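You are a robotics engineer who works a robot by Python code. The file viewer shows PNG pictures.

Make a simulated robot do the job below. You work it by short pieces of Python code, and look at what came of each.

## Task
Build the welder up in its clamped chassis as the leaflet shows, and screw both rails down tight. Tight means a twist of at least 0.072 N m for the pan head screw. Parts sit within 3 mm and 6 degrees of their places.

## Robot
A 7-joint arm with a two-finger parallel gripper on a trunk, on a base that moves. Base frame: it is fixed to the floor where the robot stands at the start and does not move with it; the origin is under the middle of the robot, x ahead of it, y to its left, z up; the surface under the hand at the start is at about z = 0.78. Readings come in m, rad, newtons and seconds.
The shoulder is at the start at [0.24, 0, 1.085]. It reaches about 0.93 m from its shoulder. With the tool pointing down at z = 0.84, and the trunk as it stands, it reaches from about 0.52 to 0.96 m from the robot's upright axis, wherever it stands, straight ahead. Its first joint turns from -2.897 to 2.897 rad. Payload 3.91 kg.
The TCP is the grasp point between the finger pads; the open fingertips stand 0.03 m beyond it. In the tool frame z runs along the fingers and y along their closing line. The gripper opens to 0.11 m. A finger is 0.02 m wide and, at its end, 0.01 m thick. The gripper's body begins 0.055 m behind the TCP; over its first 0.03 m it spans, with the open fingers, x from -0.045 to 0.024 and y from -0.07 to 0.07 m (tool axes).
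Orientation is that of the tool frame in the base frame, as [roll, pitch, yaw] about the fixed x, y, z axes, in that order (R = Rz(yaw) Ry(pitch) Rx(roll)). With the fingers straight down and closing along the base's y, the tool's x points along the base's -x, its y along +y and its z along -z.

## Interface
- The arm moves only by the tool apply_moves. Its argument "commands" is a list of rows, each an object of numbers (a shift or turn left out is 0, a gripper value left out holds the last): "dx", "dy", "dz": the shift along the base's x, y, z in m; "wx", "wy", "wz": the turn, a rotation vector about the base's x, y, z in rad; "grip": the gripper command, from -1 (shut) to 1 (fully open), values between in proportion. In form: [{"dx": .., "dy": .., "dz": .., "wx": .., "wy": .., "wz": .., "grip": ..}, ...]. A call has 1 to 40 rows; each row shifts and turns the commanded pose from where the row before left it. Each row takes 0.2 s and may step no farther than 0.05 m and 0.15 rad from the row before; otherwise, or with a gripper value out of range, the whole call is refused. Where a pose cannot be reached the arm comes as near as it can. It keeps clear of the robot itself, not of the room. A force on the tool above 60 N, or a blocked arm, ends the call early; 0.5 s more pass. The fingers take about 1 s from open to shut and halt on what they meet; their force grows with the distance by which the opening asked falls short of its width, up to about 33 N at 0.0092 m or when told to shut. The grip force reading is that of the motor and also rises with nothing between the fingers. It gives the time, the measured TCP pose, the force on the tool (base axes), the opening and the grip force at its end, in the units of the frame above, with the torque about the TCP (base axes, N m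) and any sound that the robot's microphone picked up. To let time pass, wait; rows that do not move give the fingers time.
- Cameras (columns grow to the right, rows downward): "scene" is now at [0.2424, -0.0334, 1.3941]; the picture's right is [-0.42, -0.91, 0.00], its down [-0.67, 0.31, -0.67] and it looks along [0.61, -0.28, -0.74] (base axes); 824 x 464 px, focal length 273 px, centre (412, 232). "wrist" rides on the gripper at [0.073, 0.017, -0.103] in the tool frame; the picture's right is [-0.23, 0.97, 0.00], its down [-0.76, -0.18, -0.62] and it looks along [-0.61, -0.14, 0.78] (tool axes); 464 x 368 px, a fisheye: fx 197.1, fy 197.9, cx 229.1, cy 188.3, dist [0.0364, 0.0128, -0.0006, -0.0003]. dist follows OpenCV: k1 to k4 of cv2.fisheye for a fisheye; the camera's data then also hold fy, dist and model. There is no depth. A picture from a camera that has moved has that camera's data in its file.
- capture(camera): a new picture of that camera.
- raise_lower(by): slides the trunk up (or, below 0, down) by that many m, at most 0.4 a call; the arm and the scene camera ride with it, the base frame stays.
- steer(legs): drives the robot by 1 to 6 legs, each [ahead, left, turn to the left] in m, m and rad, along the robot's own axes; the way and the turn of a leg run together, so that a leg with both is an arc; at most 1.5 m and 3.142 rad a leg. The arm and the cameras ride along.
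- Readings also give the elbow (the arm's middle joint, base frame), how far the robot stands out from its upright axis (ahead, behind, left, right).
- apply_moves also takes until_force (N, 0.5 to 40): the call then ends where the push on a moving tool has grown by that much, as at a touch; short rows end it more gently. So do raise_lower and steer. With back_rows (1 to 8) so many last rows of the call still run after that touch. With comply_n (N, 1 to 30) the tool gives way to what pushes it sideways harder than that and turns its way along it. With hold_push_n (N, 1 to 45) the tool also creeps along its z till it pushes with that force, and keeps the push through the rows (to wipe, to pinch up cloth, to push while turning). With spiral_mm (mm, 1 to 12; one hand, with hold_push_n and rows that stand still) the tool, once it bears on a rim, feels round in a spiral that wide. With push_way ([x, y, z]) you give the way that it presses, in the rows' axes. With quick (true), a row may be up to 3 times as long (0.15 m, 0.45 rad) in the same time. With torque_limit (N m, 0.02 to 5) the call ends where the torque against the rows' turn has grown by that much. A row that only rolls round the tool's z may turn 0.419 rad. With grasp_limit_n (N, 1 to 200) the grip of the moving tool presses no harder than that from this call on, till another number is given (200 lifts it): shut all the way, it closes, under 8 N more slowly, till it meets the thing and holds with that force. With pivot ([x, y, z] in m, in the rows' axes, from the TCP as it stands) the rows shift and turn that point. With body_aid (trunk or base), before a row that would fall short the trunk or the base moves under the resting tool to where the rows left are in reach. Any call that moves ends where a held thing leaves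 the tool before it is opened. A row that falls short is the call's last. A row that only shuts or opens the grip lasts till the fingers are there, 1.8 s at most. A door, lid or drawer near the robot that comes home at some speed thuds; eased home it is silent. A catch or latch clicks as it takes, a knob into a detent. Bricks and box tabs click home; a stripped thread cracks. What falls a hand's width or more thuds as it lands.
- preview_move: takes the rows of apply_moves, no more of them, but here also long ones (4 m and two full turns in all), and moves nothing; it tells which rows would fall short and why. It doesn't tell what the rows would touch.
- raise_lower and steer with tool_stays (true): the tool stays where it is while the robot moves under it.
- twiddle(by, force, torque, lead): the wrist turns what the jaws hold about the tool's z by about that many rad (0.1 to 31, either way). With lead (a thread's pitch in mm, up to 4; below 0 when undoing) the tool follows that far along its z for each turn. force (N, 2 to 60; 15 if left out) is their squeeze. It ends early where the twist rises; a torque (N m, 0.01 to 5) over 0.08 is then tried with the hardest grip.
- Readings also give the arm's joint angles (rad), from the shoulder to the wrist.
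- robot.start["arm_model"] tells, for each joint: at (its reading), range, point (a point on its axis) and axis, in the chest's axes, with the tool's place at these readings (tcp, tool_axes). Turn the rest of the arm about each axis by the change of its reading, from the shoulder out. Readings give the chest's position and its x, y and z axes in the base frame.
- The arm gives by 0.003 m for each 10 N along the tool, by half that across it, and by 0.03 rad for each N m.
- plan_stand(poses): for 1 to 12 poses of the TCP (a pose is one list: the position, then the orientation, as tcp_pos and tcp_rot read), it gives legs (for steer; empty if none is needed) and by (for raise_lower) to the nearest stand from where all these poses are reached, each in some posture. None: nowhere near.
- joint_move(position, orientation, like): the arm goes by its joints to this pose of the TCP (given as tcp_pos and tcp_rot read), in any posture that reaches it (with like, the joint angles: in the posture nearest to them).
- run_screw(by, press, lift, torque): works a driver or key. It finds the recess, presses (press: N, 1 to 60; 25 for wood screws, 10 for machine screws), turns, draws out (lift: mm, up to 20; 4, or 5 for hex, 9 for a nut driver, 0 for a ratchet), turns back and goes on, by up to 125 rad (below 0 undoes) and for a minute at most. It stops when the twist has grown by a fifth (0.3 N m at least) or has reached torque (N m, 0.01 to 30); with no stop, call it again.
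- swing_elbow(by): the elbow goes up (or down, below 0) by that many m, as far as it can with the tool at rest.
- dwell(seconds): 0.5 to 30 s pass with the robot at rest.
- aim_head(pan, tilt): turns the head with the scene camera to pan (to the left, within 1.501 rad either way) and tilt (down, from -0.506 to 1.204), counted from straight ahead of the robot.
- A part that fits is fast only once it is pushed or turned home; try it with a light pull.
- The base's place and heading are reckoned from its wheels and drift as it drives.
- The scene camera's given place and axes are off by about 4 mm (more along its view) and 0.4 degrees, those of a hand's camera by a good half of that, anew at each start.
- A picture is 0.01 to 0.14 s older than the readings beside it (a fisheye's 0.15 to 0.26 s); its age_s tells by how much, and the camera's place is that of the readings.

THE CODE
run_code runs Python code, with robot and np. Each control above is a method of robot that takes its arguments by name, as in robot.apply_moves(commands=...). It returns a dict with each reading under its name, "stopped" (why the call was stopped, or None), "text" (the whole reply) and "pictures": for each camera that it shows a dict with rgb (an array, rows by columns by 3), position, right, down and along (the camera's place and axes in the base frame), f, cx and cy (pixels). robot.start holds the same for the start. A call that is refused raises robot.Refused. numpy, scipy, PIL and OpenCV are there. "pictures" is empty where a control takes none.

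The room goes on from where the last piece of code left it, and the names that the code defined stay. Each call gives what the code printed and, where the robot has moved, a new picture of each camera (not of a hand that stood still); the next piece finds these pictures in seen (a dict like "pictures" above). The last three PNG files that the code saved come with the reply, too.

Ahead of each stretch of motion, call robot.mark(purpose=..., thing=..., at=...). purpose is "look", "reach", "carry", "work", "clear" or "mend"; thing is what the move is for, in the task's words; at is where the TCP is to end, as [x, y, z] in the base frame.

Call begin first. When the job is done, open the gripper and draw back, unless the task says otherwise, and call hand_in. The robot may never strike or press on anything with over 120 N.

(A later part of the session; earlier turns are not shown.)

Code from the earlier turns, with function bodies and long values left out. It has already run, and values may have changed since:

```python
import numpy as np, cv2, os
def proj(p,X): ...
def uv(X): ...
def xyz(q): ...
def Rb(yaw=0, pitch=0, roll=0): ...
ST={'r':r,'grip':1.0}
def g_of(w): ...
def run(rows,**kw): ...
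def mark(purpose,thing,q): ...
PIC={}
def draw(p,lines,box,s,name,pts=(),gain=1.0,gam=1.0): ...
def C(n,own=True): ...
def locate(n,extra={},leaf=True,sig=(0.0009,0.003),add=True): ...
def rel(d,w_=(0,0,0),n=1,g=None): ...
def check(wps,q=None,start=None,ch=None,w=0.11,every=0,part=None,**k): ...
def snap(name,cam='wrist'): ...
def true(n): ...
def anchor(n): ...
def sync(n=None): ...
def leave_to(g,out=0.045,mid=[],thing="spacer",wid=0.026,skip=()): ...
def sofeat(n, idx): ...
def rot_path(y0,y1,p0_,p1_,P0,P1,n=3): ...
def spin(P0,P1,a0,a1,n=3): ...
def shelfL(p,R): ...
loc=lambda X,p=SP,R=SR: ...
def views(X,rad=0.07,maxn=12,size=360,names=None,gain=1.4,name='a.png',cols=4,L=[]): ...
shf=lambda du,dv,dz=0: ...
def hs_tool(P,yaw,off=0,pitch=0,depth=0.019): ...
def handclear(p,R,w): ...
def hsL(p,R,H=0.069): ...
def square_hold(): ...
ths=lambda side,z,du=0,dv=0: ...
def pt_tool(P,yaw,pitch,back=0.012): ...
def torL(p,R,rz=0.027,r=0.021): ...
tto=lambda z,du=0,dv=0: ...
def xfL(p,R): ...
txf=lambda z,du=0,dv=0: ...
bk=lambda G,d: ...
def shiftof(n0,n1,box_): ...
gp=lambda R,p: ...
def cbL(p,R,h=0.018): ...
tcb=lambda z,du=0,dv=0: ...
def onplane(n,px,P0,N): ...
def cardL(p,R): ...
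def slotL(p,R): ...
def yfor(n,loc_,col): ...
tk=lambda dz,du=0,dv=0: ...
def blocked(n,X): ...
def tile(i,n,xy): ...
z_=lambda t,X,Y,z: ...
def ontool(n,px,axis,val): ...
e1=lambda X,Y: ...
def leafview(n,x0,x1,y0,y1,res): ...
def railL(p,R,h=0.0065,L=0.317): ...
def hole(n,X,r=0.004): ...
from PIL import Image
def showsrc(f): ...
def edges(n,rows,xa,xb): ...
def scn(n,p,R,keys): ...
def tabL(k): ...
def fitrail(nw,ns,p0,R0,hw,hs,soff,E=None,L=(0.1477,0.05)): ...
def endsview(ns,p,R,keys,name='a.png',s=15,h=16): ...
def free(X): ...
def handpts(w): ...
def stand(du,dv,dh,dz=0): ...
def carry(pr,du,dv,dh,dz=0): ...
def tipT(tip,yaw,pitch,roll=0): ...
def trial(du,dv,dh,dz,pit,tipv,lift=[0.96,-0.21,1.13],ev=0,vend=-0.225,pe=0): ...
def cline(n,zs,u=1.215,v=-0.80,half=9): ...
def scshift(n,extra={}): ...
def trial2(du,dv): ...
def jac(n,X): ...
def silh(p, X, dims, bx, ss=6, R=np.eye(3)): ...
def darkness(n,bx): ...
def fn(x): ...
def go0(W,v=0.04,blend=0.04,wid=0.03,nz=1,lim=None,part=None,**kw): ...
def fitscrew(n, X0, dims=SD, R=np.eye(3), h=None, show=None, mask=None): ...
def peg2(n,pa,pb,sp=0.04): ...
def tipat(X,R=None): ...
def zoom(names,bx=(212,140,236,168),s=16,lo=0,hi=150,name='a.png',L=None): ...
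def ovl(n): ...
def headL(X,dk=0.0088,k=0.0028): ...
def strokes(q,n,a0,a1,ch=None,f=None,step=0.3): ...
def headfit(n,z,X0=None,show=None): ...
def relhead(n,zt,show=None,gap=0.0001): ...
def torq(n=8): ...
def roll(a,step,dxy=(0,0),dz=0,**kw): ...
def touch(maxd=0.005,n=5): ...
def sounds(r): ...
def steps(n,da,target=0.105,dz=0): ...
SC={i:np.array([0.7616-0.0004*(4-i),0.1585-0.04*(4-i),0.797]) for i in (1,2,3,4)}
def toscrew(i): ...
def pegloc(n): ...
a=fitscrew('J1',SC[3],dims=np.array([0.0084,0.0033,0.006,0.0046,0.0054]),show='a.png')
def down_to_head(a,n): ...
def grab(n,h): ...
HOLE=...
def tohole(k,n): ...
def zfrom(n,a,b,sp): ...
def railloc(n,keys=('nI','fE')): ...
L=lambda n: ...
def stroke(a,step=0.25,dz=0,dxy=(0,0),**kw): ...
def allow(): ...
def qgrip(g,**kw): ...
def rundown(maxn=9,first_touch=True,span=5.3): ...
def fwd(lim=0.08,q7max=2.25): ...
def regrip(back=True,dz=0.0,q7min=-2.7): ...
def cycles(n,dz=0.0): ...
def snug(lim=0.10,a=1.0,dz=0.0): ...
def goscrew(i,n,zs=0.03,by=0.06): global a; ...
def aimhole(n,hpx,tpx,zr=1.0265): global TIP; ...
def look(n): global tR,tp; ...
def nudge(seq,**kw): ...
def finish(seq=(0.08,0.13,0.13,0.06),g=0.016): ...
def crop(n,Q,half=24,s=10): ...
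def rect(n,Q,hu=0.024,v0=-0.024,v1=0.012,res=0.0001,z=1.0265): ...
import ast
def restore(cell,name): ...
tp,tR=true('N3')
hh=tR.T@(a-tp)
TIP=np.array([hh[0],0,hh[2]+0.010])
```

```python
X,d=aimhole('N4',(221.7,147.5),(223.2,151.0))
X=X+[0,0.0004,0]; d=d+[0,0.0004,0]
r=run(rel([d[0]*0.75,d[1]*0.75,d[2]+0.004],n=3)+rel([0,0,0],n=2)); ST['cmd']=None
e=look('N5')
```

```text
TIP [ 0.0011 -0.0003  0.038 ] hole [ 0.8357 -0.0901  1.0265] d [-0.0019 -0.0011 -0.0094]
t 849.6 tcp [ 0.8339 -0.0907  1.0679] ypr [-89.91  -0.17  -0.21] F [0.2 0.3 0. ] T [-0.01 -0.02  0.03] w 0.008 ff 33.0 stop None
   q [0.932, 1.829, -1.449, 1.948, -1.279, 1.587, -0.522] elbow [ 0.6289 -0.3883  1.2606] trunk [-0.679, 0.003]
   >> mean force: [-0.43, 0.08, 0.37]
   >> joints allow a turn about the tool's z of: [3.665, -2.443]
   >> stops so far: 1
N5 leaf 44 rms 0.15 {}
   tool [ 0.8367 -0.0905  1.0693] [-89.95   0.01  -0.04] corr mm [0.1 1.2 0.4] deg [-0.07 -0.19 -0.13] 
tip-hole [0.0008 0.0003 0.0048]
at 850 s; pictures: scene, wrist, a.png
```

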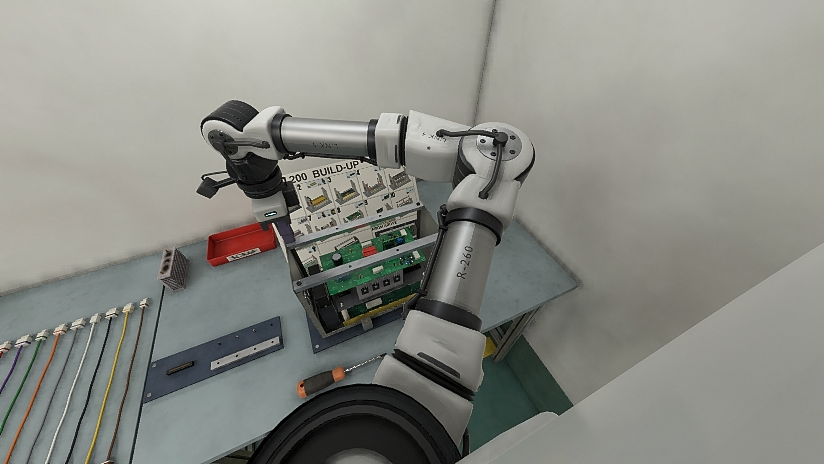

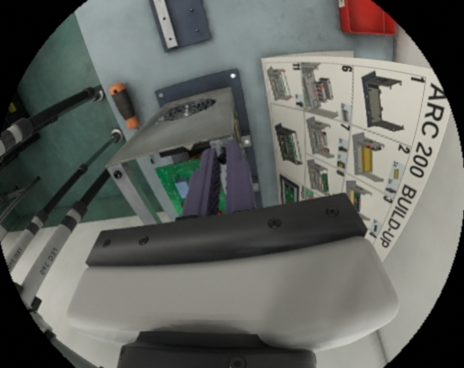

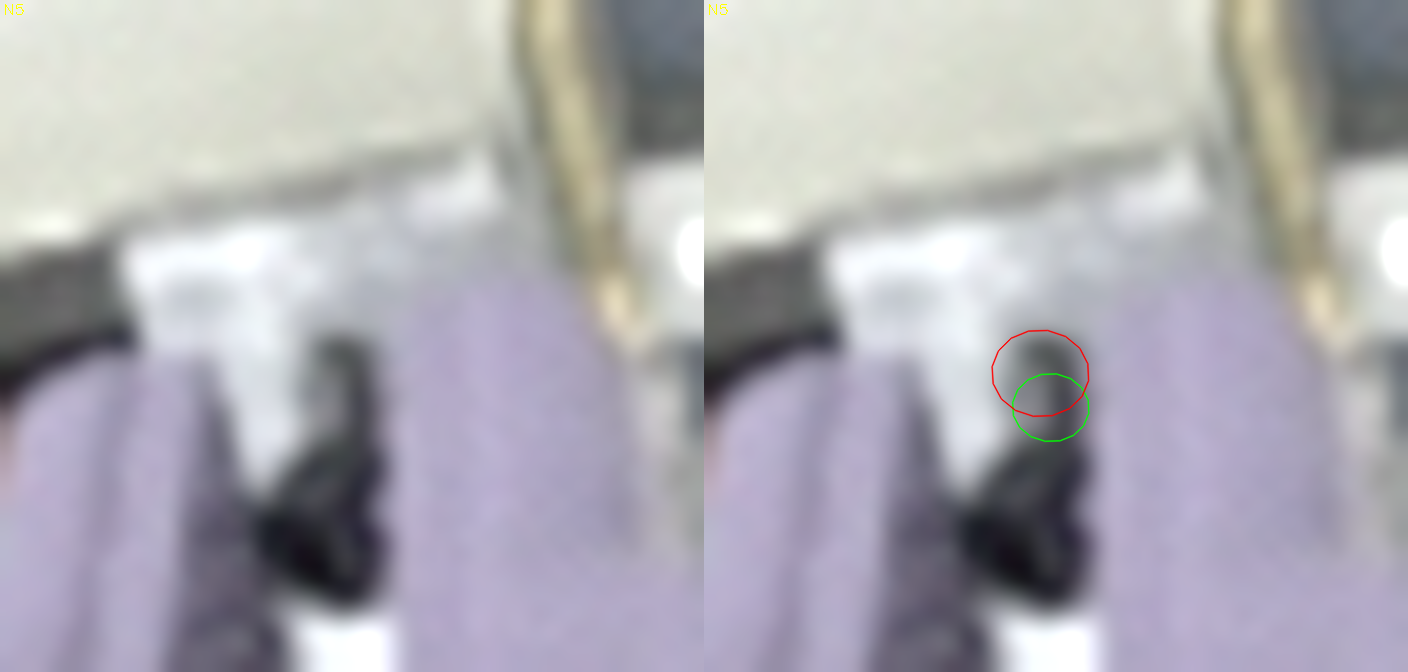

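```python
r=run(rel([-0.0004,-0.0001,-0.001])+rel([0,0,-0.0108],n=9),until_force=2.5)
e=look('N6')
```

```text
t 852.2 tcp [ 0.8357 -0.0895  1.0578] ypr [-89.91  -0.17  -0.21] F [ 0.1 -0.5  0.4] T [ 0.03 -0.04  0.02] w 0.008 ff 33.1 stop stopped in row 10: the force on the tool changed by as much as was asked; the commanded pose now lies on the row's line, as far along as the tool got
   q [0.932, 1.817, -1.466, 1.958, -1.299, 1.571, -0.517] elbow [ 0.6325 -0.3897  1.2549] trunk [-0.678, 0.005]
   >> joints allow a turn about the tool's z of: [3.665, -2.443]
   >> stops so far: 1
   >> stopped in row 10: the force on the tool changed by as much as was asked; the commanded pose now lies on the row's line, as far along as the tool got
N6 leaf 39 rms 0.16 {}
   tool [ 0.8367 -0.0902  1.0592] [-89.96  -0.05  -0.15] corr mm [-0.6  1.4 -0.2] deg [-0.05 -0.13 -0.13] 
tip-hole [ 0.0007  0.0007 -0.0053]
at 852 s; pictures: scene, wrist, a.png
```

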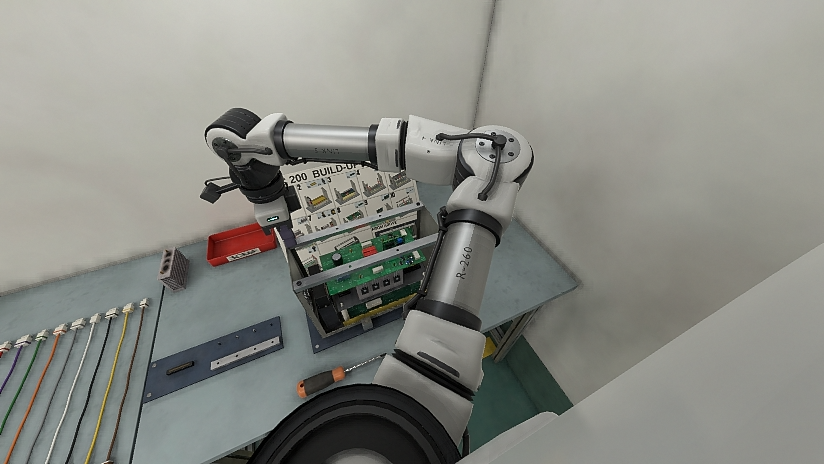

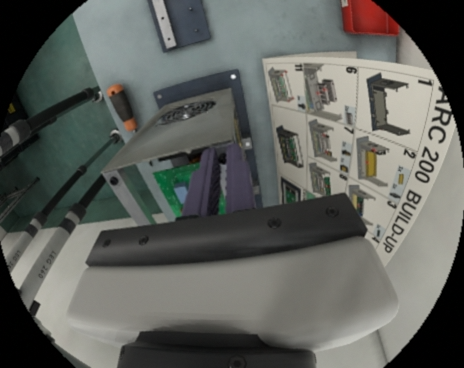

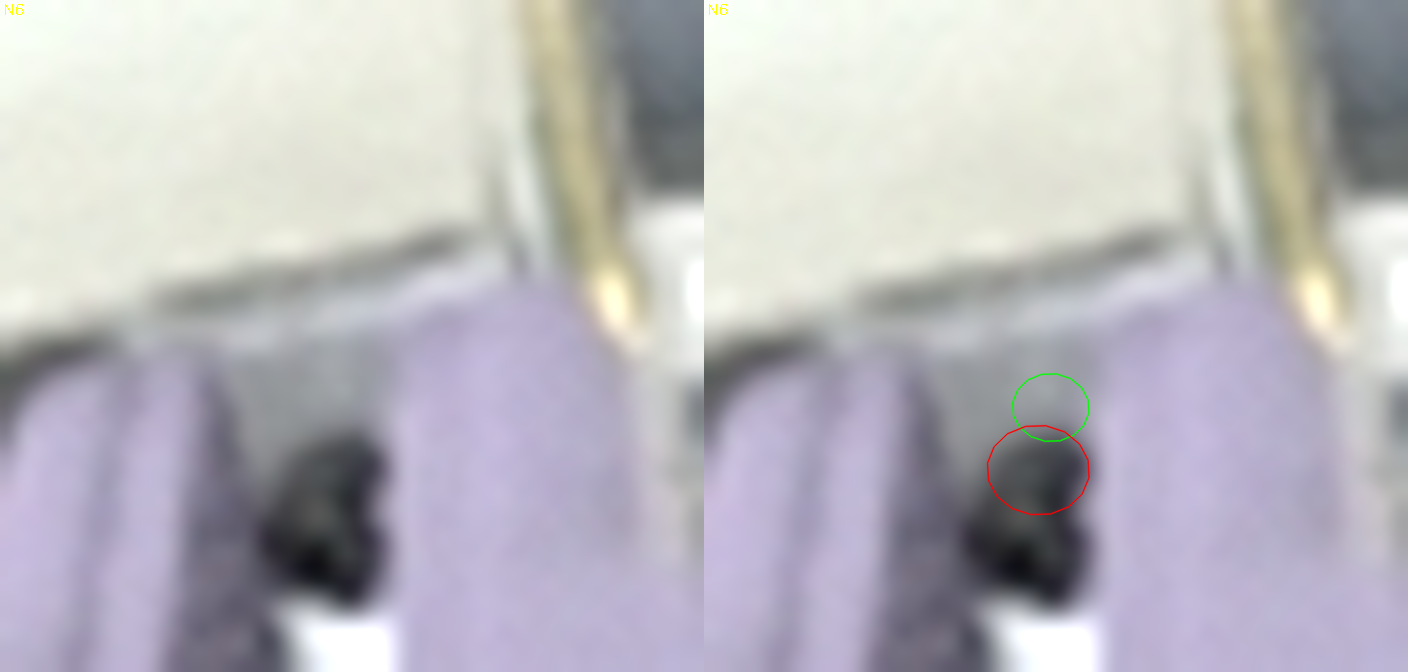

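```python
mark("work","pan head screw",[0.8366,-0.0902,1.059])
TOT=[0.0]
r=fwd(lim=0.08)
if not r['stopped']:
    r=cycles(4,dz=0.0006)
```

```text
rolled 2.75 t 855.3 z 1.0575 F [2.7, 4.1, -0.3] Tz 0.01 w 0.008 el 1.273 allow [0.873, -5.236] [] None
   total 2.7
   rolled -4.88 t 860.0 z 1.0585 F [0.4, -0.3, 0.6] Tz -0.01 w 0.0159 el 1.195 allow [5.76, -0.349] [] None
   rolled 4.85 t 866.1 z 1.0573 F [1.5, 2.9, -0.5] Tz 0.01 w 0.0081 el 1.273 allow [0.873, -5.236] [] None
   total 7.6
   rolled -4.84 t 870.7 z 1.0581 F [0.2, 0.5, -1.1] Tz -0.02 w 0.0159 el 1.196 allow [5.76, -0.349] [] None
   rolled 0.98 t 873.4 z 1.0588 F [-0.2, 0.7, -0.2] Tz 0.04 w 0.0075 el 1.237 allow [4.712, -1.396] [] stopped in row 6: the torque grew by the amount asked; the commanded pose is now the measured one
   total 8.6
at 873 s; pictures: scene, wrist
```

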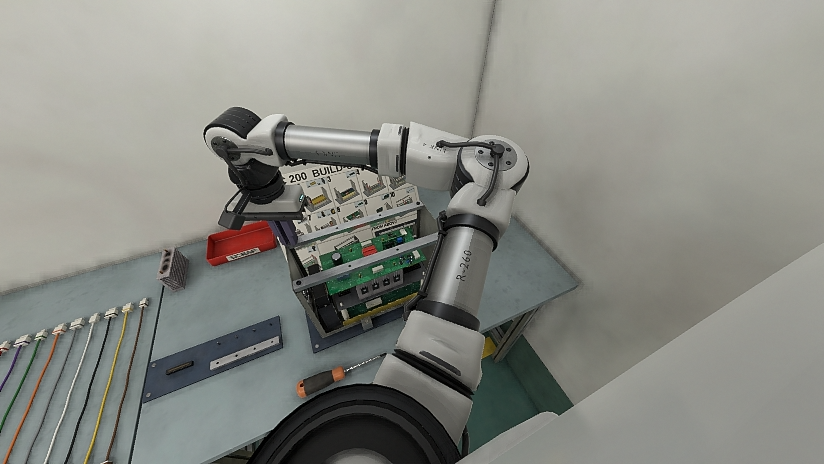

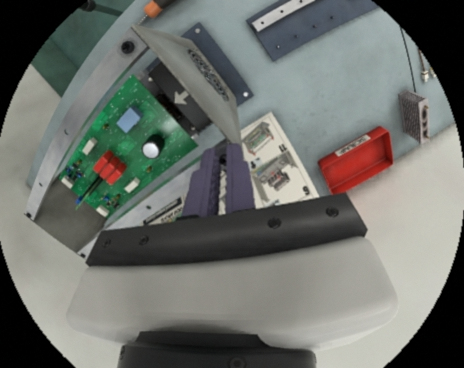

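```python
regrip(back=False,dz=0.001); r=fwd()
if not r['stopped']: r=cycles(3)
sync('N7')
try: locate('N7',add=False)
except Exception as e: print(e)
Image.fromarray(zoom(['N7'],hi=None,bx=(200,132,248,178))).save('b.png')
```

```text
rolled 3.90 t 879.5 z 1.0584 F [3.6, -1.9, 0.7] Tz 0.0 w 0.0079 el 1.275 allow [0.873, -5.236] [] None
   total 12.5
   rolled -4.89 t 884.2 z 1.0588 F [0.0, -0.2, -0.1] Tz 0.0 w 0.0159 el 1.194 allow [5.76, -0.349] [] None
   rolled 4.86 t 889.6 z 1.0577 F [4.8, -2.2, -0.2] Tz 0.04 w 0.0079 el 1.277 allow [0.873, -5.236] [] None
   total 17.3
   rolled -4.87 t 894.6 z 1.0587 F [0.3, 0.6, 0.3] Tz -0.01 w 0.0158 el 1.195 allow [5.76, -0.349] [] None
   rolled 4.84 t 900.8 z 1.0583 F [-2.6, -1.1, -0.2] Tz -0.03 w 0.0076 el 1.274 allow [0.873, -5.236] [] stopped in row 22: the torque grew by the amount asked; the commanded pose is now the measured one
   total 22.2
N7 leaf 50 rms 0.13 {}
   tool [ 0.836  -0.0898  1.0598] [114.58  -0.24   0.22] corr mm [-1.1  1.   0.4] deg [ 0.03  0.02 -0.3 ]
at 901 s; pictures: scene, wrist, b.png
```

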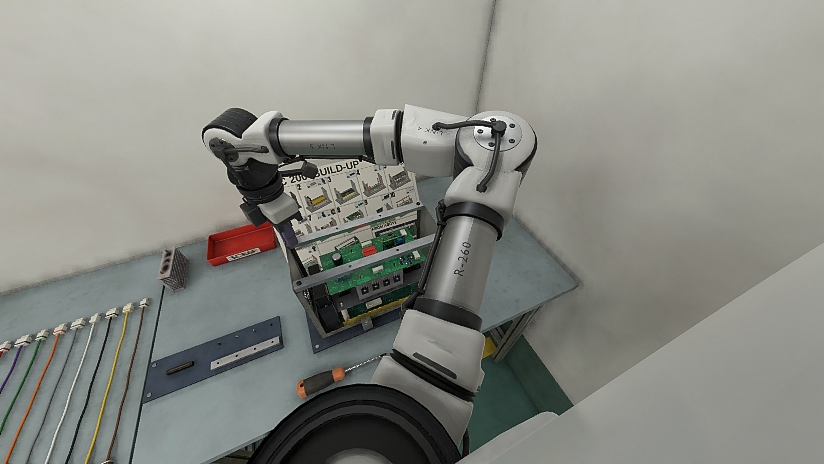

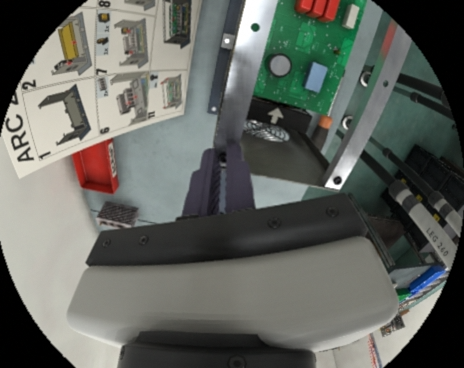

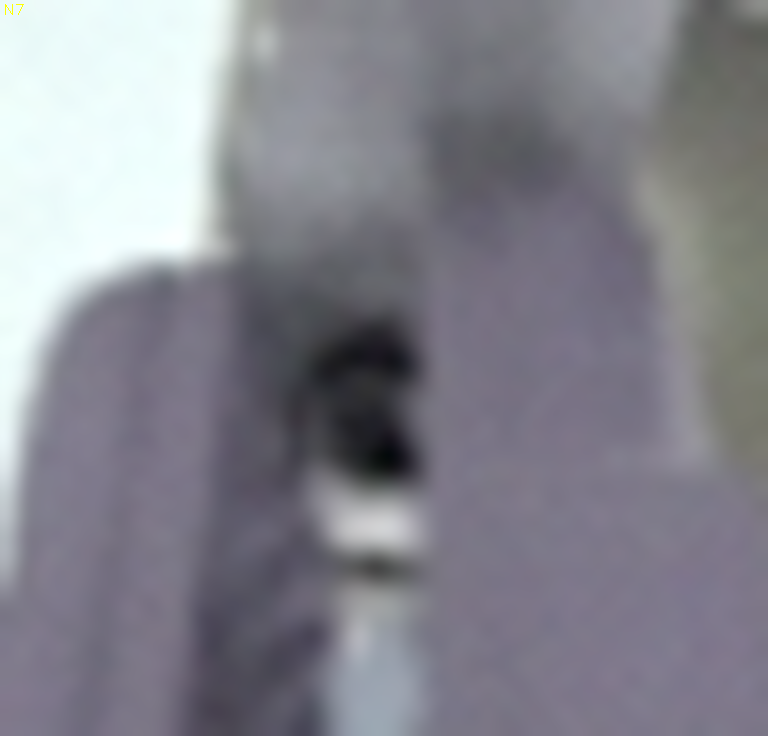

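```python
r=cycles(2)
sync('N8')
try: locate('N8',add=False)
except Exception as e: print(e)
Image.fromarray(zoom(['N7','N8'],hi=None,bx=(200,132,248,178))).save('b.png')
```

```text
rolled -4.83 t 905.1 z 1.0583 F [0.1, 0.3, -0.2] Tz 0.01 w 0.0157 el 1.193 allow [5.76, -0.349] [] None
   rolled 2.39 t 908.8 z 1.0577 F [-1.1, -6.6, 0.2] Tz -0.03 w 0.0078 el 1.258 allow [3.316, -2.793] [] stopped in row 13: the torque grew by the amount asked; the commanded pose is now the measured one
   total 24.6
operands could not be broadcast together with shapes (0,) (3,)
at 909 s; pictures: scene, wrist, b.png
```

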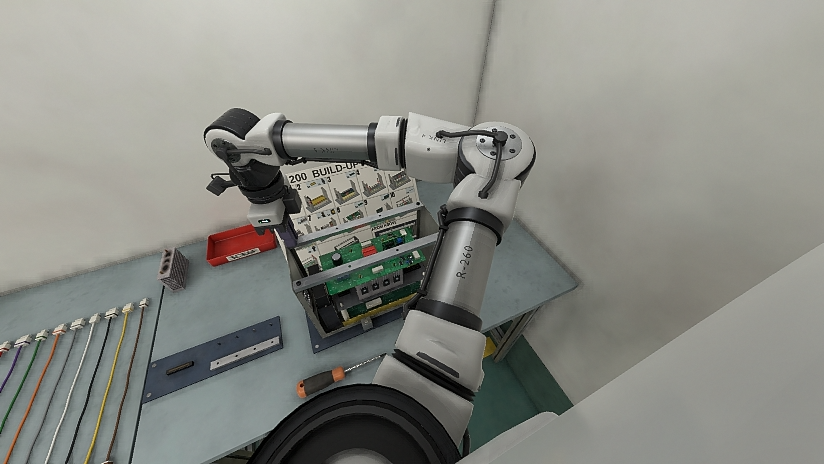

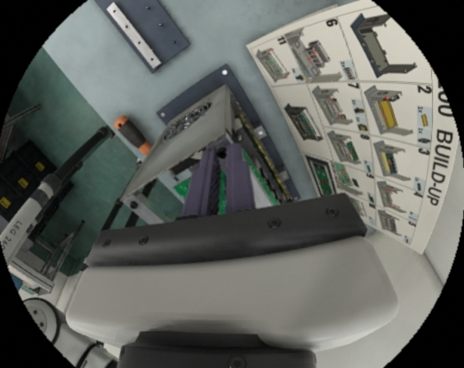

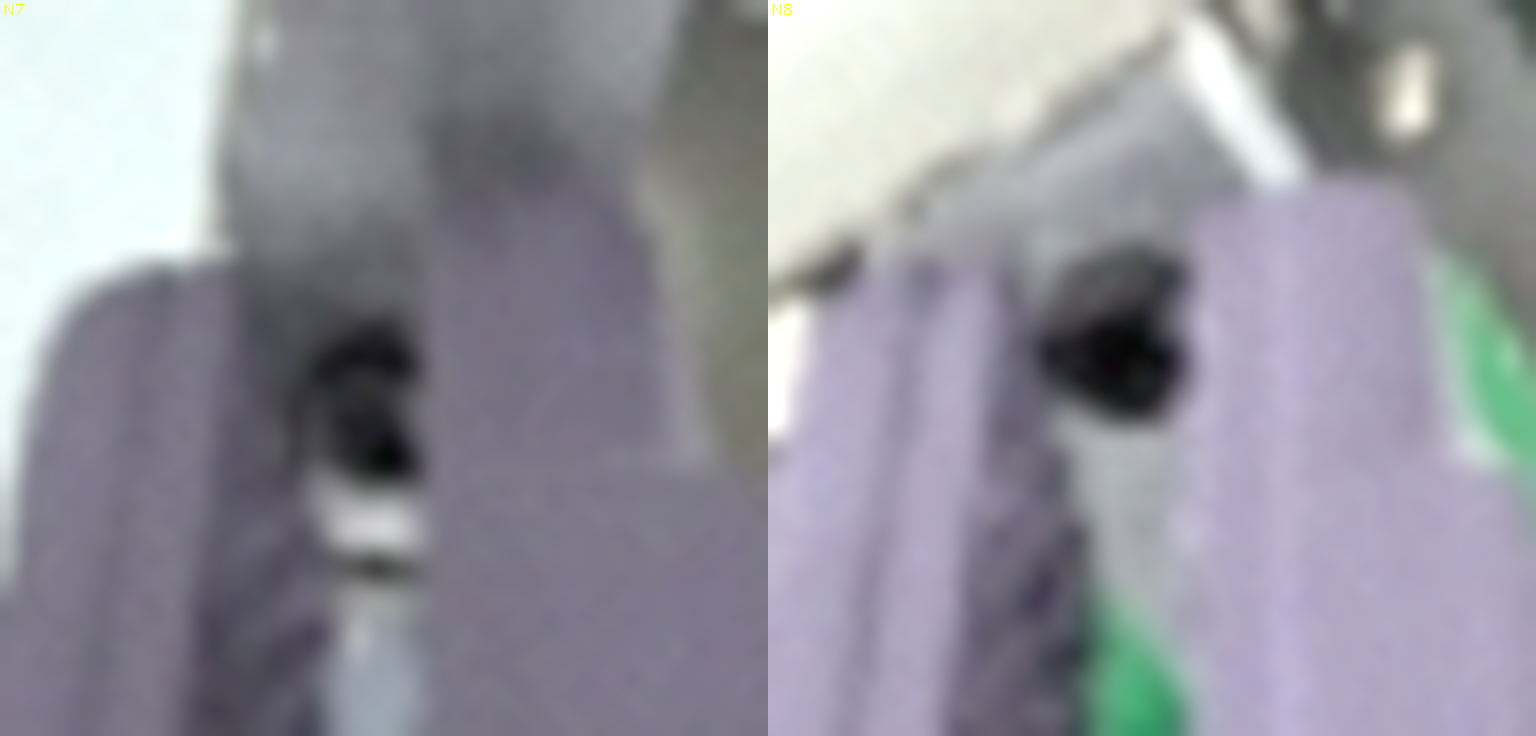

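```python
qgrip(g_of(0.016)); sync('N9'); locate('N9',add=False)
print(relhead('N9',0.030)); print(ST['r']['contact_force'])
Image.fromarray(zoom(['N9'],hi=None,bx=(200,126,248,172))).save('b.png')
```

```text
N9 leaf 52 rms 0.08 {}
   tool [ 0.8355 -0.0935  1.0588] [-104.95    0.94    0.33] corr mm [-1.1  0.9 -0.4] deg [-0.16 -0.01 -0.09] 
(array([0.0015, 0.0046, 0.    ]), array([0.0048, 0.0003, 0.0299]))
[-0.2, 0.1, 0.3]
at 910 s; pictures: scene, wrist, b.png
```

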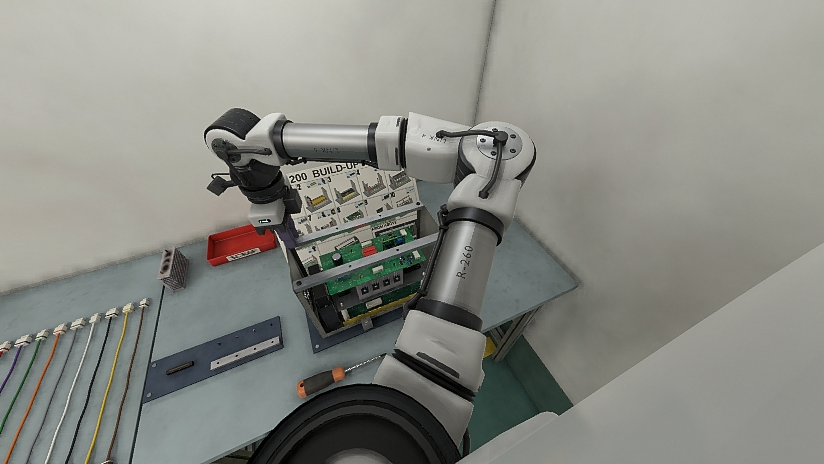

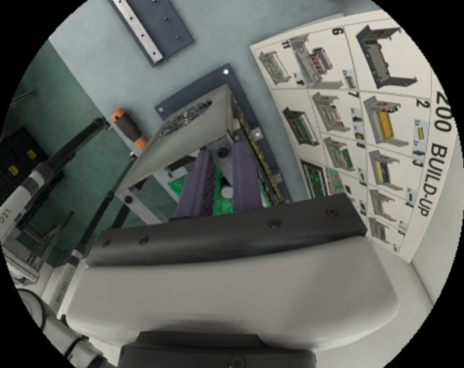

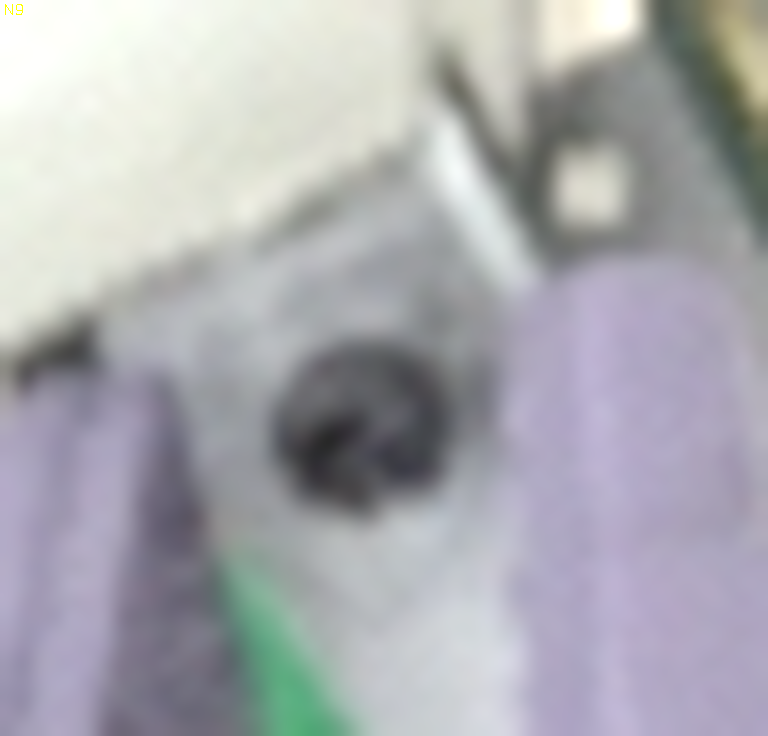

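```python
def cz(n,Q,half=9,s=22,hi=None):
    m=proj(C(n),xyz(np.array([Q])))[0]; x,y=int(round(m[0])),int(round(m[1])); im=PIC[n]['rgb']
    x=int(np.clip(x,half,im.shape[1]-half)); y=int(np.clip(y,half,im.shape[0]-half))
    g=im[y-half:y+half,x-half:x+half].astype(np.float32); g=cv2.resize(g,None,fx=s,fy=s,interpolation=cv2.INTER_LANCZOS4)
    lo=np.percentile(g,0.5); h_=hi or np.percentile(g,45)
    o=(np.clip((g-lo)/(h_-lo),0,1)**0.7*255).astype(np.uint8).copy(); cv2.putText(o,n,(3,14),0,0.5,(255,0,0),1); return o
up_=np.array([0,0,0.002])
L_=[('M19','RN'),('M21','RN'),('M10','RN'),('M12','RF'),('M16','RF'),('M17','RF'),('M19','RF'),('N9','LF'),('N7','LN'),('G20','LN'),('G19','LN'),('J11','RN')]
ims=[cz(n,HOLE[k]+up_) for n,k in L_]
Image.fromarray(np.vstack([np.hstack(ims[i:i+4]) for i in (0,4,8)])).save('a.png')
L2_=[]
for n in PIC:
    if PIC[n]['rgb'].shape[1]!=464: continue
    try: c=uv(np.array(C(n)['position']))
    except Exception: continue
    for i in SC:
        d=c-SC[i]; dist=np.linalg.norm(d)
        if dist<0.175: L2_.append((n,i,round(float(dist),3),round(np.degrees(np.arcsin(d[2]/dist)))))
print(L2_)
```

```text
[('D1', 4, 0.175, 64), ('D2', 2, 0.163, 45), ('D2', 3, 0.144, 53), ('D2', 4, 0.136, 58), ('D8', 3, 0.166, 45), ('D8', 4, 0.147, 53), ('X1b', 3, 0.175, 78), ('X2', 1, 0.151, 50), ('X2', 2, 0.131, 62), ('X2', 3, 0.121, 73), ('X2', 4, 0.124, 69), ('X4', 3, 0.155, 35), ('X4', 4, 0.125, 45), ('X5', 2, 0.144, 22), ('X5', 3, 0.108, 30), ('X5', 4, 0.077, 45), ('X6', 2, 0.144, 22), ('X6', 3, 0.108, 30), ('X6', 4, 0.077, 45), ('X7', 2, 0.153, 29), ('X7', 3, 0.12, 39), ('X7', 4, 0.092, 54), ('X8', 2, 0.152, 30), ('X8', 3, 0.12, 39), ('X8', 4, 0.092, 54), ('X11', 1, 0.13, 59), ('X11', 2, 0.116, 74), ('X11', 3, 0.114, 76), ('X11', 4, 0.127, 61), ('X12',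 1, 0.13, 59), ('X12', 2, 0.116, 74), ('X12', 3, 0.115, 76), ('X12', 4, 0.127, 61), ('X13', 1, 0.157, 65), ('X13', 2, 0.146, 77), ('X13', 3, 0.145, 79), ('X13', 4, 0.154, 67), ('G1', 4, 0.168, 63), ('G2', 4, 0.153, 61), ('G3', 4, 0.154, 60), ('G4', 4, 0.171, 64), ('J1', 3, 0.17, 63), ('J1', 4, 0.157, 75), ('J2', 3, 0.156, 60), ('J2', 4, 0.141, 73), ('J3', 3, 0.156, 60), ('J3', 4, 0.141, 73), ('M1', 2, 0.17, 64), ('M1', 3, 0.157, 76), ('M1', 4, 0.154, 81), ('M2', 2, 0.157, 59), ('M2', 3, 0.141, 73), ('M2', 4, 0.137, 81), ('M3', 2, 0.156, 60), ('M3', 3, 0.141, 73), ('M3', 4, 0.137, 81), ('N1', 1, 0.171, 63), ('N1', 2, 0.157, 75), ('N1', 3, 0.153, 82), ('N1', 4, 0.159, 72), ('N2', 1, 0.156, 60), ('N2', 2, 0.141, 73), ('N2', 3, 0.136, 81), ('N2', 4, 0.143, 70), ('N3', 1, 0.157, 60), ('N3', 2, 0.142, 73), ('N3', 3, 0.137, 81), ('N3', 4, 0.144, 70)]
at 910 s; pictures: a.png
```

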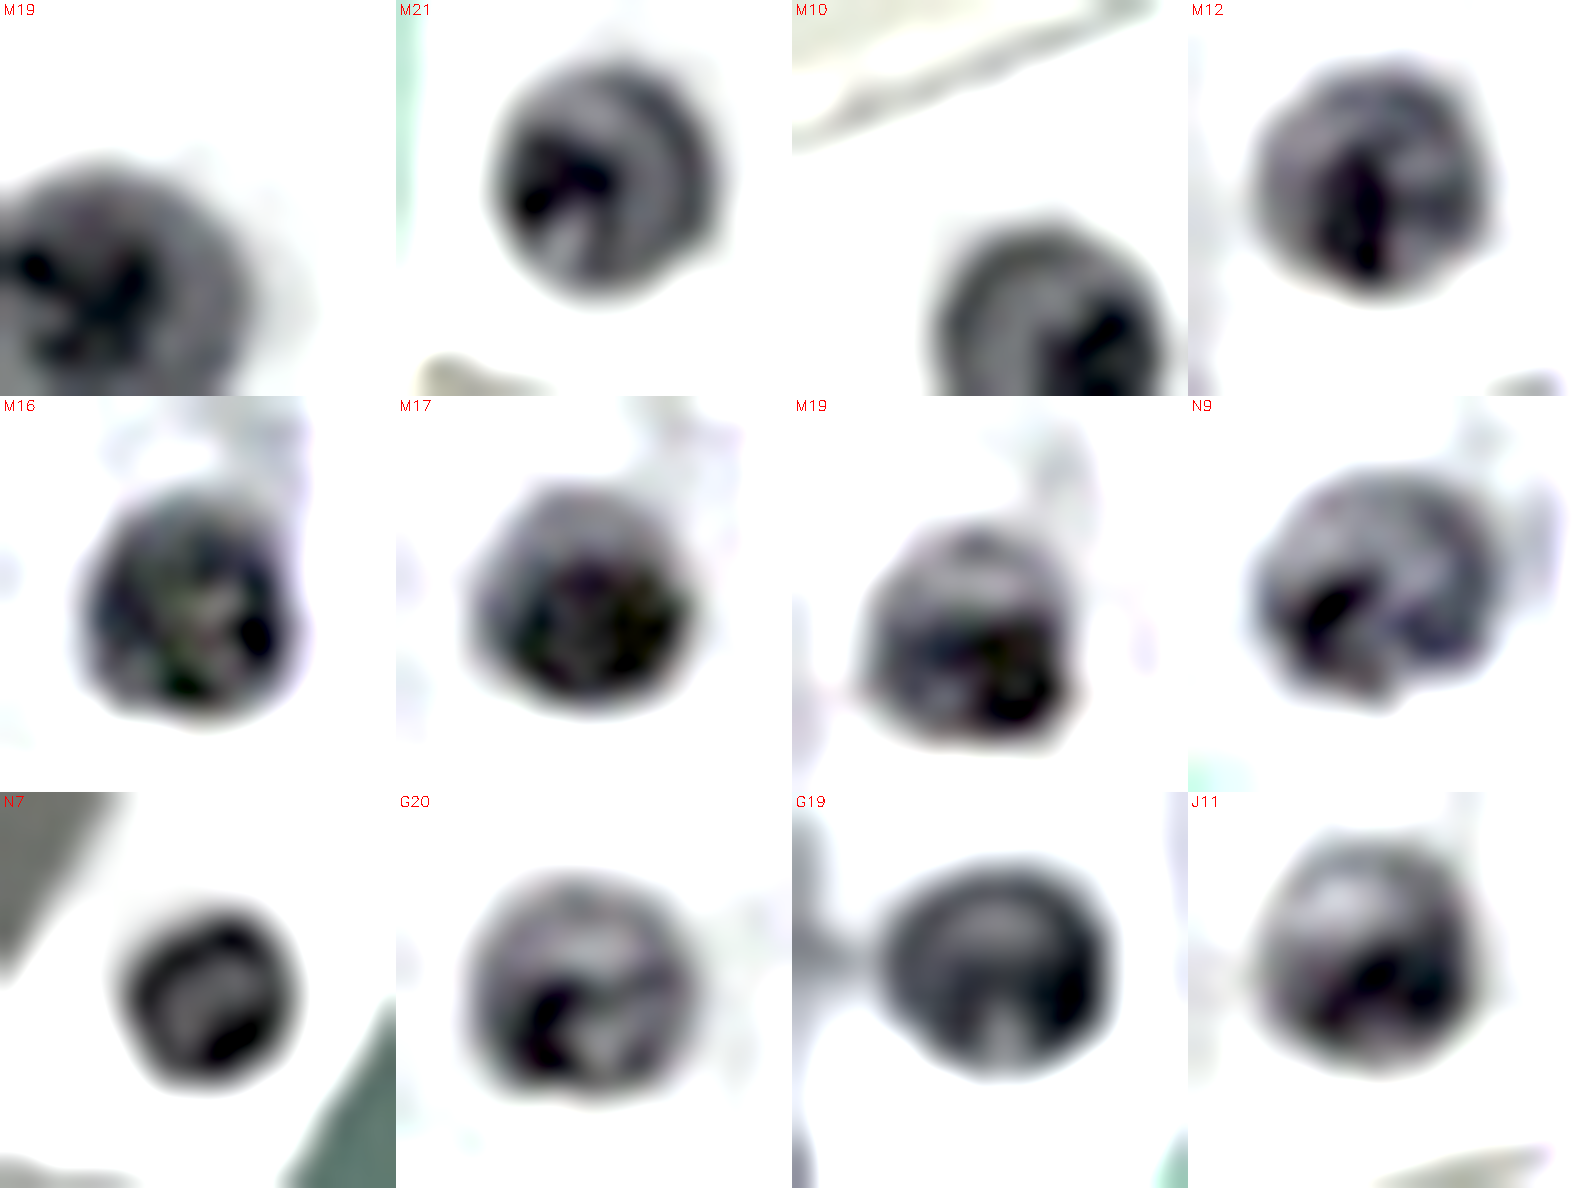

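```python
L_=[('X5',4,18,11),('X7',4,18,11),('X11',2,18,11),('X11',3,18,11),('X12',2,18,11),('X2',3,18,11),('X2',4,18,11),('X11',1,18,11)]
ims=[cz(n,SC[i]+up_,half=h_,s=s_,hi=110) for n,i,h_,s_ in L_]
Image.fromarray(np.vstack([np.hstack(ims[i:i+4]) for i in (0,4)])).save('a.png')
DRV=np.array([0.634,-0.1,0.79]); out=[]
for n in PIC:
    try:
        p=C(n); c=uv(np.array(p['position'])); m=proj(p,xyz(np.array([[0.64,-0.2,0.785],[0.63,0.0,0.79]])))
    except Exception: continue
    H_,W_=PIC[n]['rgb'].shape[:2]
    if (m[:,0]>5).all() and (m[:,0]<W_-5).all() and (m[:,1]>5).all() and (m[:,1]<(H_-5 if W_>500 else 200)).all() and (xyz(DRV)-p['position'])@p['along']>0:
        out.append((round(float(np.linalg.norm(c-DRV)*(197/273 if W_>500 else 1)),2),n))
print(sorted(out)[:40])
```

```text
[(0.25, 'D20'), (0.25, 'D21'), (0.26, 'D19'), (0.29, 'D14'), (0.29, 'D15'), (0.29, 'X13'), (0.3, 'D13'), (0.3, 'T6'), (0.3, 'T7'), (0.31, 'T5'), (0.32, 'T4'), (0.34, 'X5'), (0.34, 'X6'), (0.34, 'X7'), (0.34, 'X8'), (0.36, 'K5'), (0.37, 'H5'), (0.37, 'H6'), (0.37, 'H7'), (0.38, 'D1'), (0.38, 'F6'), (0.38, 'G17'), (0.38, 'X4'), (0.39, 'F3'), (0.39, 'G11'), (0.39, 'G12'), (0.39, 'G13'), (0.39, 'G14'), (0.39, 'G15'), (0.39, 'G16'), (0.39, 'G18'), (0.39, 'G19'), (0.39, 'H4'), (0.4, 'D7'), (0.4, 'G10'), (0.4, 'G7'), (0.4, 'G8'), (0.4, 'G9'), (0.41, 'D12'), (0.41, 'G20')]
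at 910 s; pictures: a.png
```

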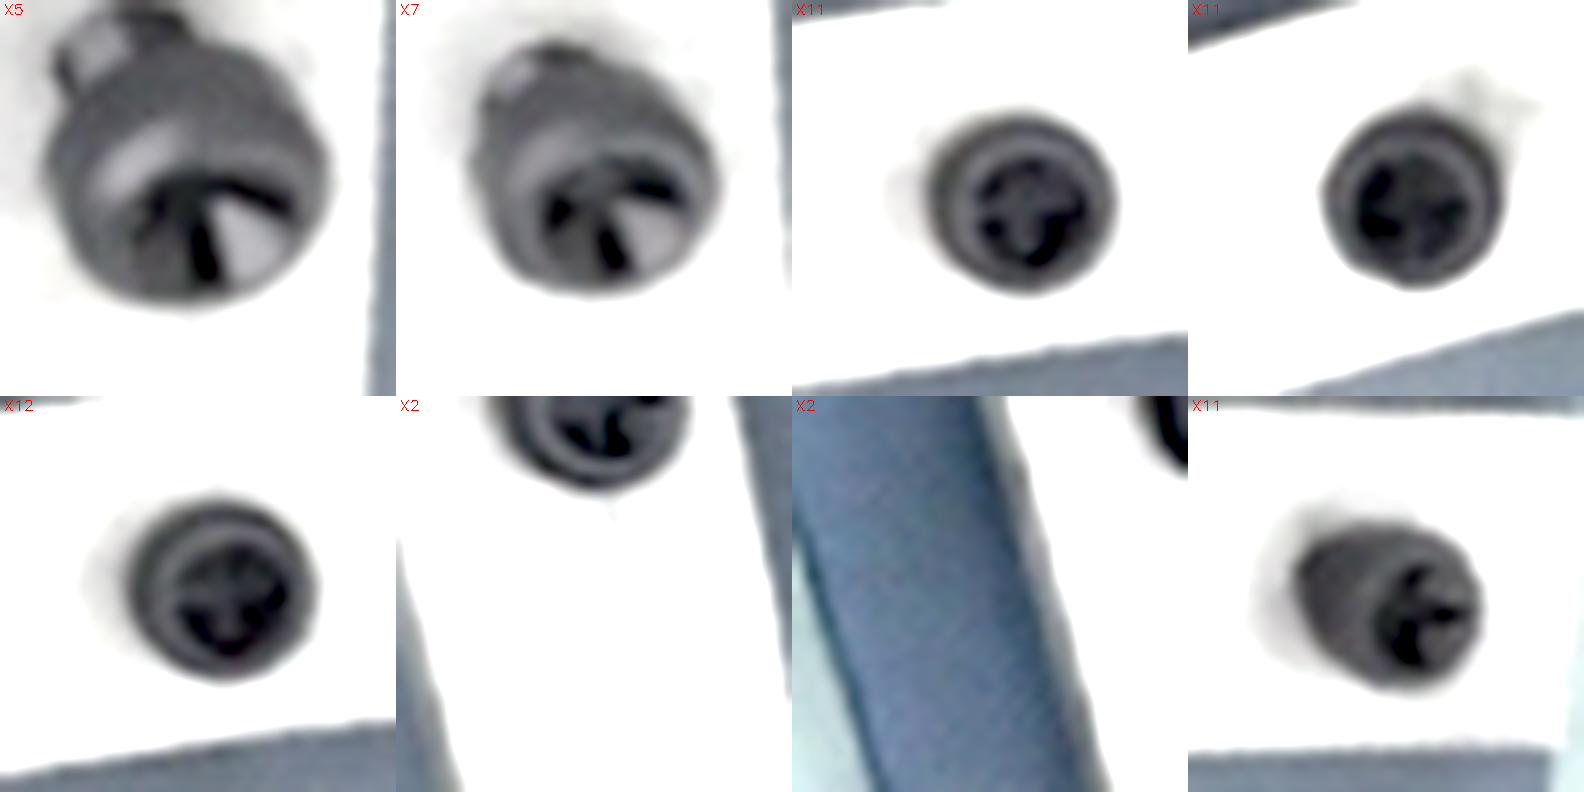

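```python
def topv(n,u0=0.575,u1=0.70,v0=-0.23,v1=0.04,z=0.79,res=0.00035):
    vs=np.arange(v1,v0,-res); us=np.arange(u1,u0,-res)
    VV,UU=np.meshgrid(vs,us); P_=np.stack([UU,VV,np.full_like(UU,z)],-1).reshape(-1,3)
    m=proj(C(n),xyz(P_)).reshape(UU.shape+(2,)).astype(np.float32)
    g=cv2.remap(PIC[n]['rgb'],m[...,0],m[...,1],cv2.INTER_CUBIC).copy()
    c=uv(np.array(C(n)['position'])); cv2.putText(g,'%s %s'%(n,np.round(c,2)),(3,14),0,0.5,(255,0,0),1)
    for v in np.arange(-0.22,0.04,0.02): x=int((v1-v)/res); cv2.line(g,(x,g.shape[0]-1),(x,g.shape[0]-8),(255,0,0),1); cv2.putText(g,'%d'%round(v*1000),(x-12,g.shape[0]-10),0,0.35,(255,0,0),1)
    for u in np.arange(0.58,0.70,0.02): y=int((u1-u)/res); cv2.line(g,(0,y),(8,y),(255,0,0),1); cv2.putText(g,'%d'%round(u*1000),(10,y+4),0,0.35,(255,0,0),1)
    return g
snap('N9s','scene')
ims=[topv(n) for n in ['D20','D19','D14','X13','T6','X5','M4s','N9s']]
Image.fromarray(np.vstack([np.hstack(ims[i:i+2]) for i in (0,2,4,6)])).save('a.png')
```

```text
at 910 s; pictures: a.png
```

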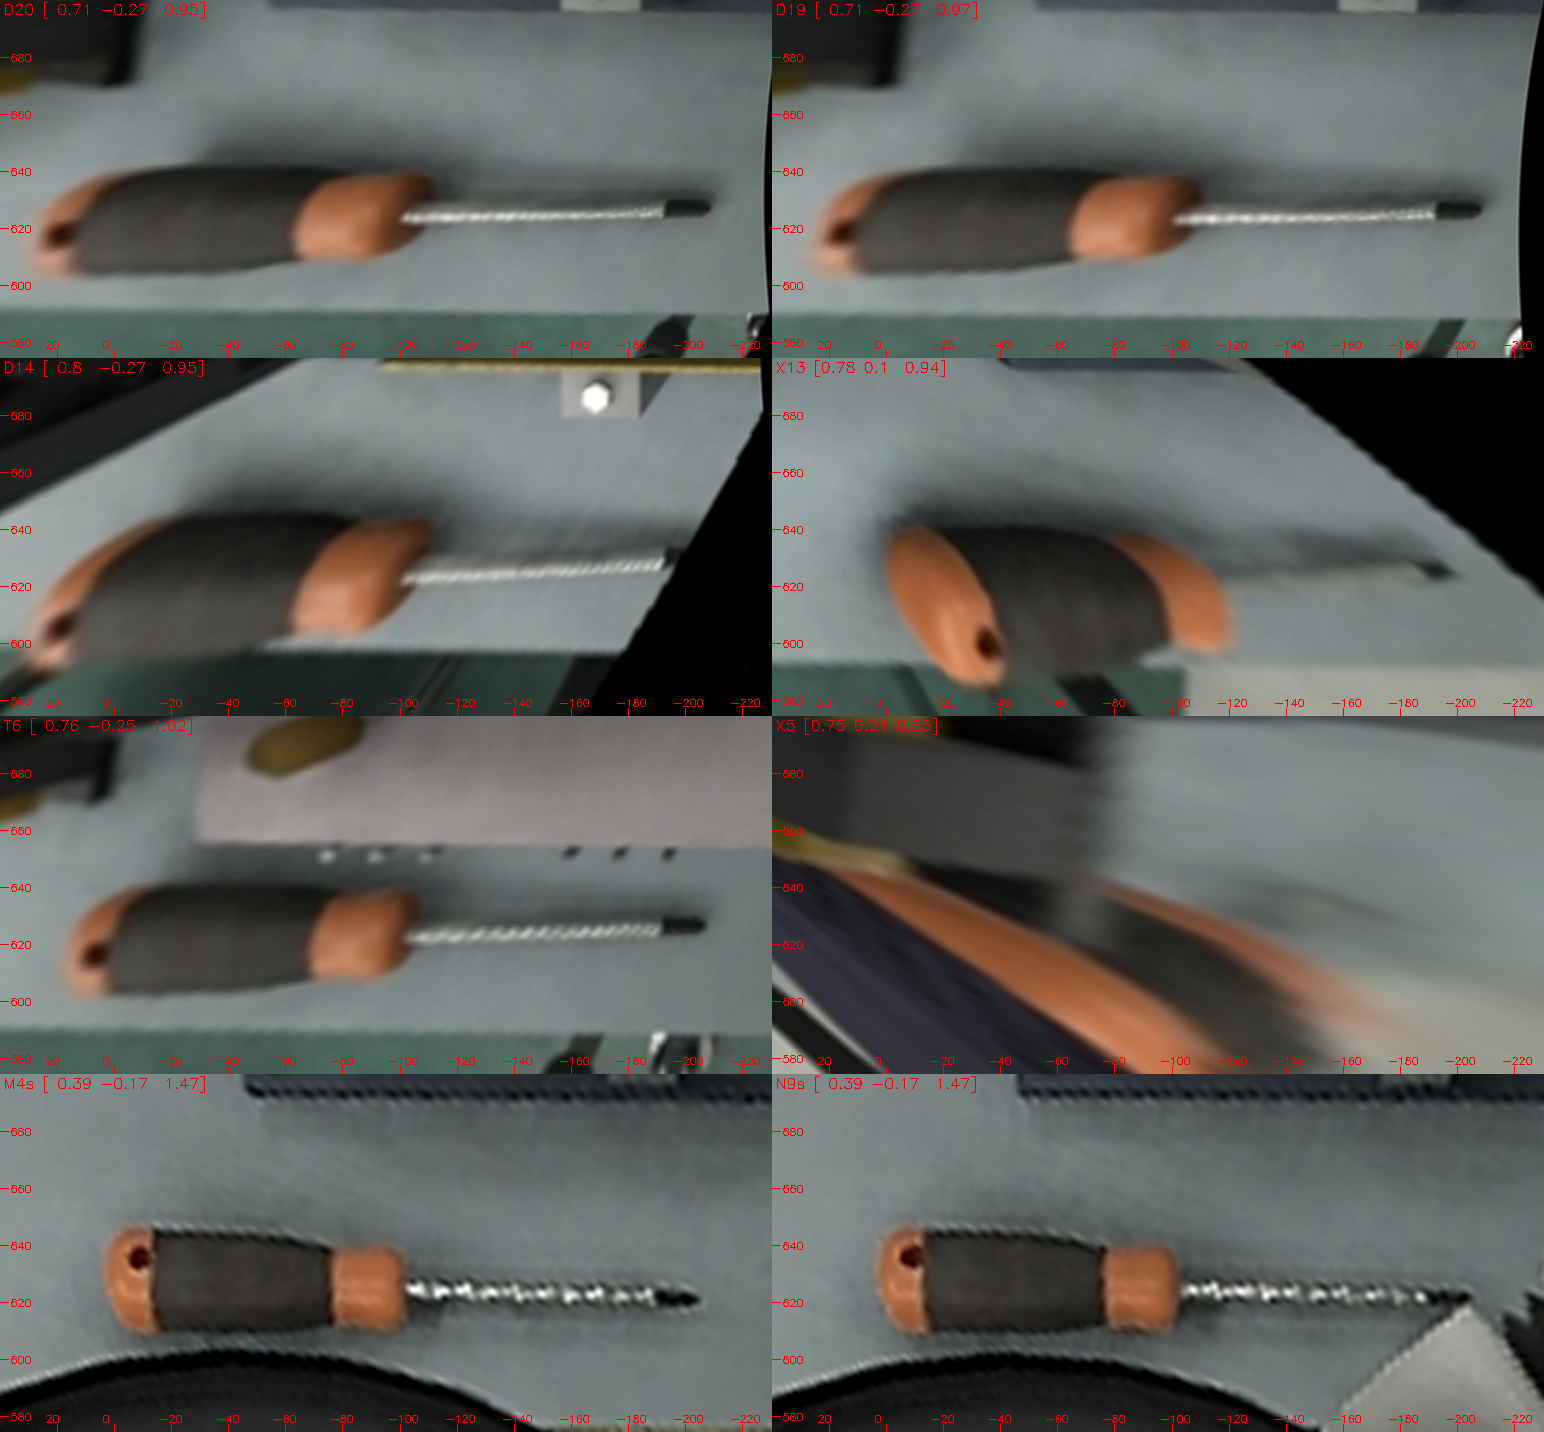

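```python
defs={}
for k_,v_ in list(linecache.cache.items()):
    if k_.startswith('code') and len(v_)>2:
        try: t_=ast.parse(''.join(v_[2]))
        except Exception: continue
        for nd in t_.body:
            if isinstance(nd,ast.FunctionDef): defs.setdefault(nd.name,[]).append(k_)
print([(n_,c_) for n_,c_ in defs.items() if not callable(globals().get(n_))])
restore(sorted(defs['dist'],key=lambda s:int(s[4:]))[-1],'dist')
# silhouette fit of the screwdriver
def drvseg(n):
    im=PIC[n]['rgb'].astype(int); return im
for n in ['D20','D14','T6','X13','M4s','N6','N8','G11']:
    print(n,np.round(proj(C(n),xyz(np.array([[0.624,-0.203,0.787],[0.625,-0.101,0.792],[0.625,0.002,0.797]]))),1).tolist())
```

```text
[('fing', ['code15']), ('dist', ['code16']), ('drvseg', ['code333'])]
D20 [[329.8, 26.3], [317.4, 113.0], [307.6, 161.7]]
D14 [[410.4, 27.7], [381.8, 103.7], [359.5, 151.0]]
T6 [[342.0, 47.7], [337.6, 121.1], [330.3, 174.1]]
X13 [[449.8, 130.8], [406.5, 138.8], [340.6, 152.3]]
M4s [[385.4, 353.3], [343.5, 371.3], [296.8, 391.9]]
N6 [[150.9, 166.0], [131.7, 128.2], [110.9, 83.9]]
N8 [[170.8, 177.5], [143.7, 145.8], [113.5, 109.2]]
G11 [[154.0, 112.0], [177.1, 68.6], [207.8, 19.3]]
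at 910 s; pictures: none, as the robot has not moved
```

```python
def drvlines(A_,d_,prof,n):
    # A_: butt point, d_: unit axis; returns outline circles
    e1_=np.cross(d_,[0,0,1.]) if abs(d_[2])<0.9 else np.cross(d_,[1.,0,0]); e1_/=np.linalg.norm(e1_); e2_=np.cross(d_,e1_); t=np.linspace(0,2*np.pi,25)
    c=uv(np.array(C(n)['position'])); Ls=[]; l1=[];l2=[]
    for s,r in prof:
        Q=A_+s*d_; w_=np.cross(d_,Q-c); w_/=np.linalg.norm(w_); l1.append(Q+r*w_); l2.append(Q-r*w_)
    Ls=[(np.array(l1),(0,255,0)),(np.array(l2),(0,255,0))]
    for s,r in prof[1:2]+prof[2:3]+prof[-6:-4]:
        Ls.append((A_+s*d_+r*(np.cos(t)[:,None]*e1_+np.sin(t)[:,None]*e2_),(0,255,255)))
    return Ls
PROF=[(0,0.008),(0.004,0.0135),(0.013,0.0168),(0.03,0.0172),(0.05,0.0165),(0.076,0.0135),(0.09,0.0138),(0.101,0.0115),(0.1011,0.003),(0.189,0.003),(0.197,0.003),(0.205,0.0005)]
DA=np.array([0.6255,0.002,0.7972]); DT=np.array([0.624,-0.203,0.787]); DD=(DT-DA)/np.linalg.norm(DT-DA)
def drvshow(names,A_,d_,s=6,pad=10,H0=560):
    o=[]
    for n in names:
        m=proj(C(n),xyz(np.array([A_,A_+0.205*d_]))); Hh,Ww=PIC[n]['rgb'].shape[:2]
        x0,y0=np.maximum(m.min(0)-22,0).astype(int); x1,y1=np.minimum(m.max(0)+22,[Ww,Hh]).astype(int); s_=min(H0/(y1-y0),760/(x1-x0))
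        im=draw(C(n),drvlines(A_,d_,PROF,n),(x0,y0,x1,y1),s_,None,gain=1.2); t=np.zeros((H0,im.shape[1],3),np.uint8); t[:im.shape[0]]=im[:H0]; cv2.putText(t,n,(3,14),0,0.5,(255,0,0),1); o.append(t)
    return np.hstack(o)
Image.fromarray(drvshow(['D20','D14','T6','N6','G11'],DA,DD,H0=800)[:, :2000]).save('a.png')
Image.fromarray(drvshow(['X13','M4s'],DA,DD,H0=500)).save('b.png')
```

```text
at 910 s; pictures: a.png, b.png
```

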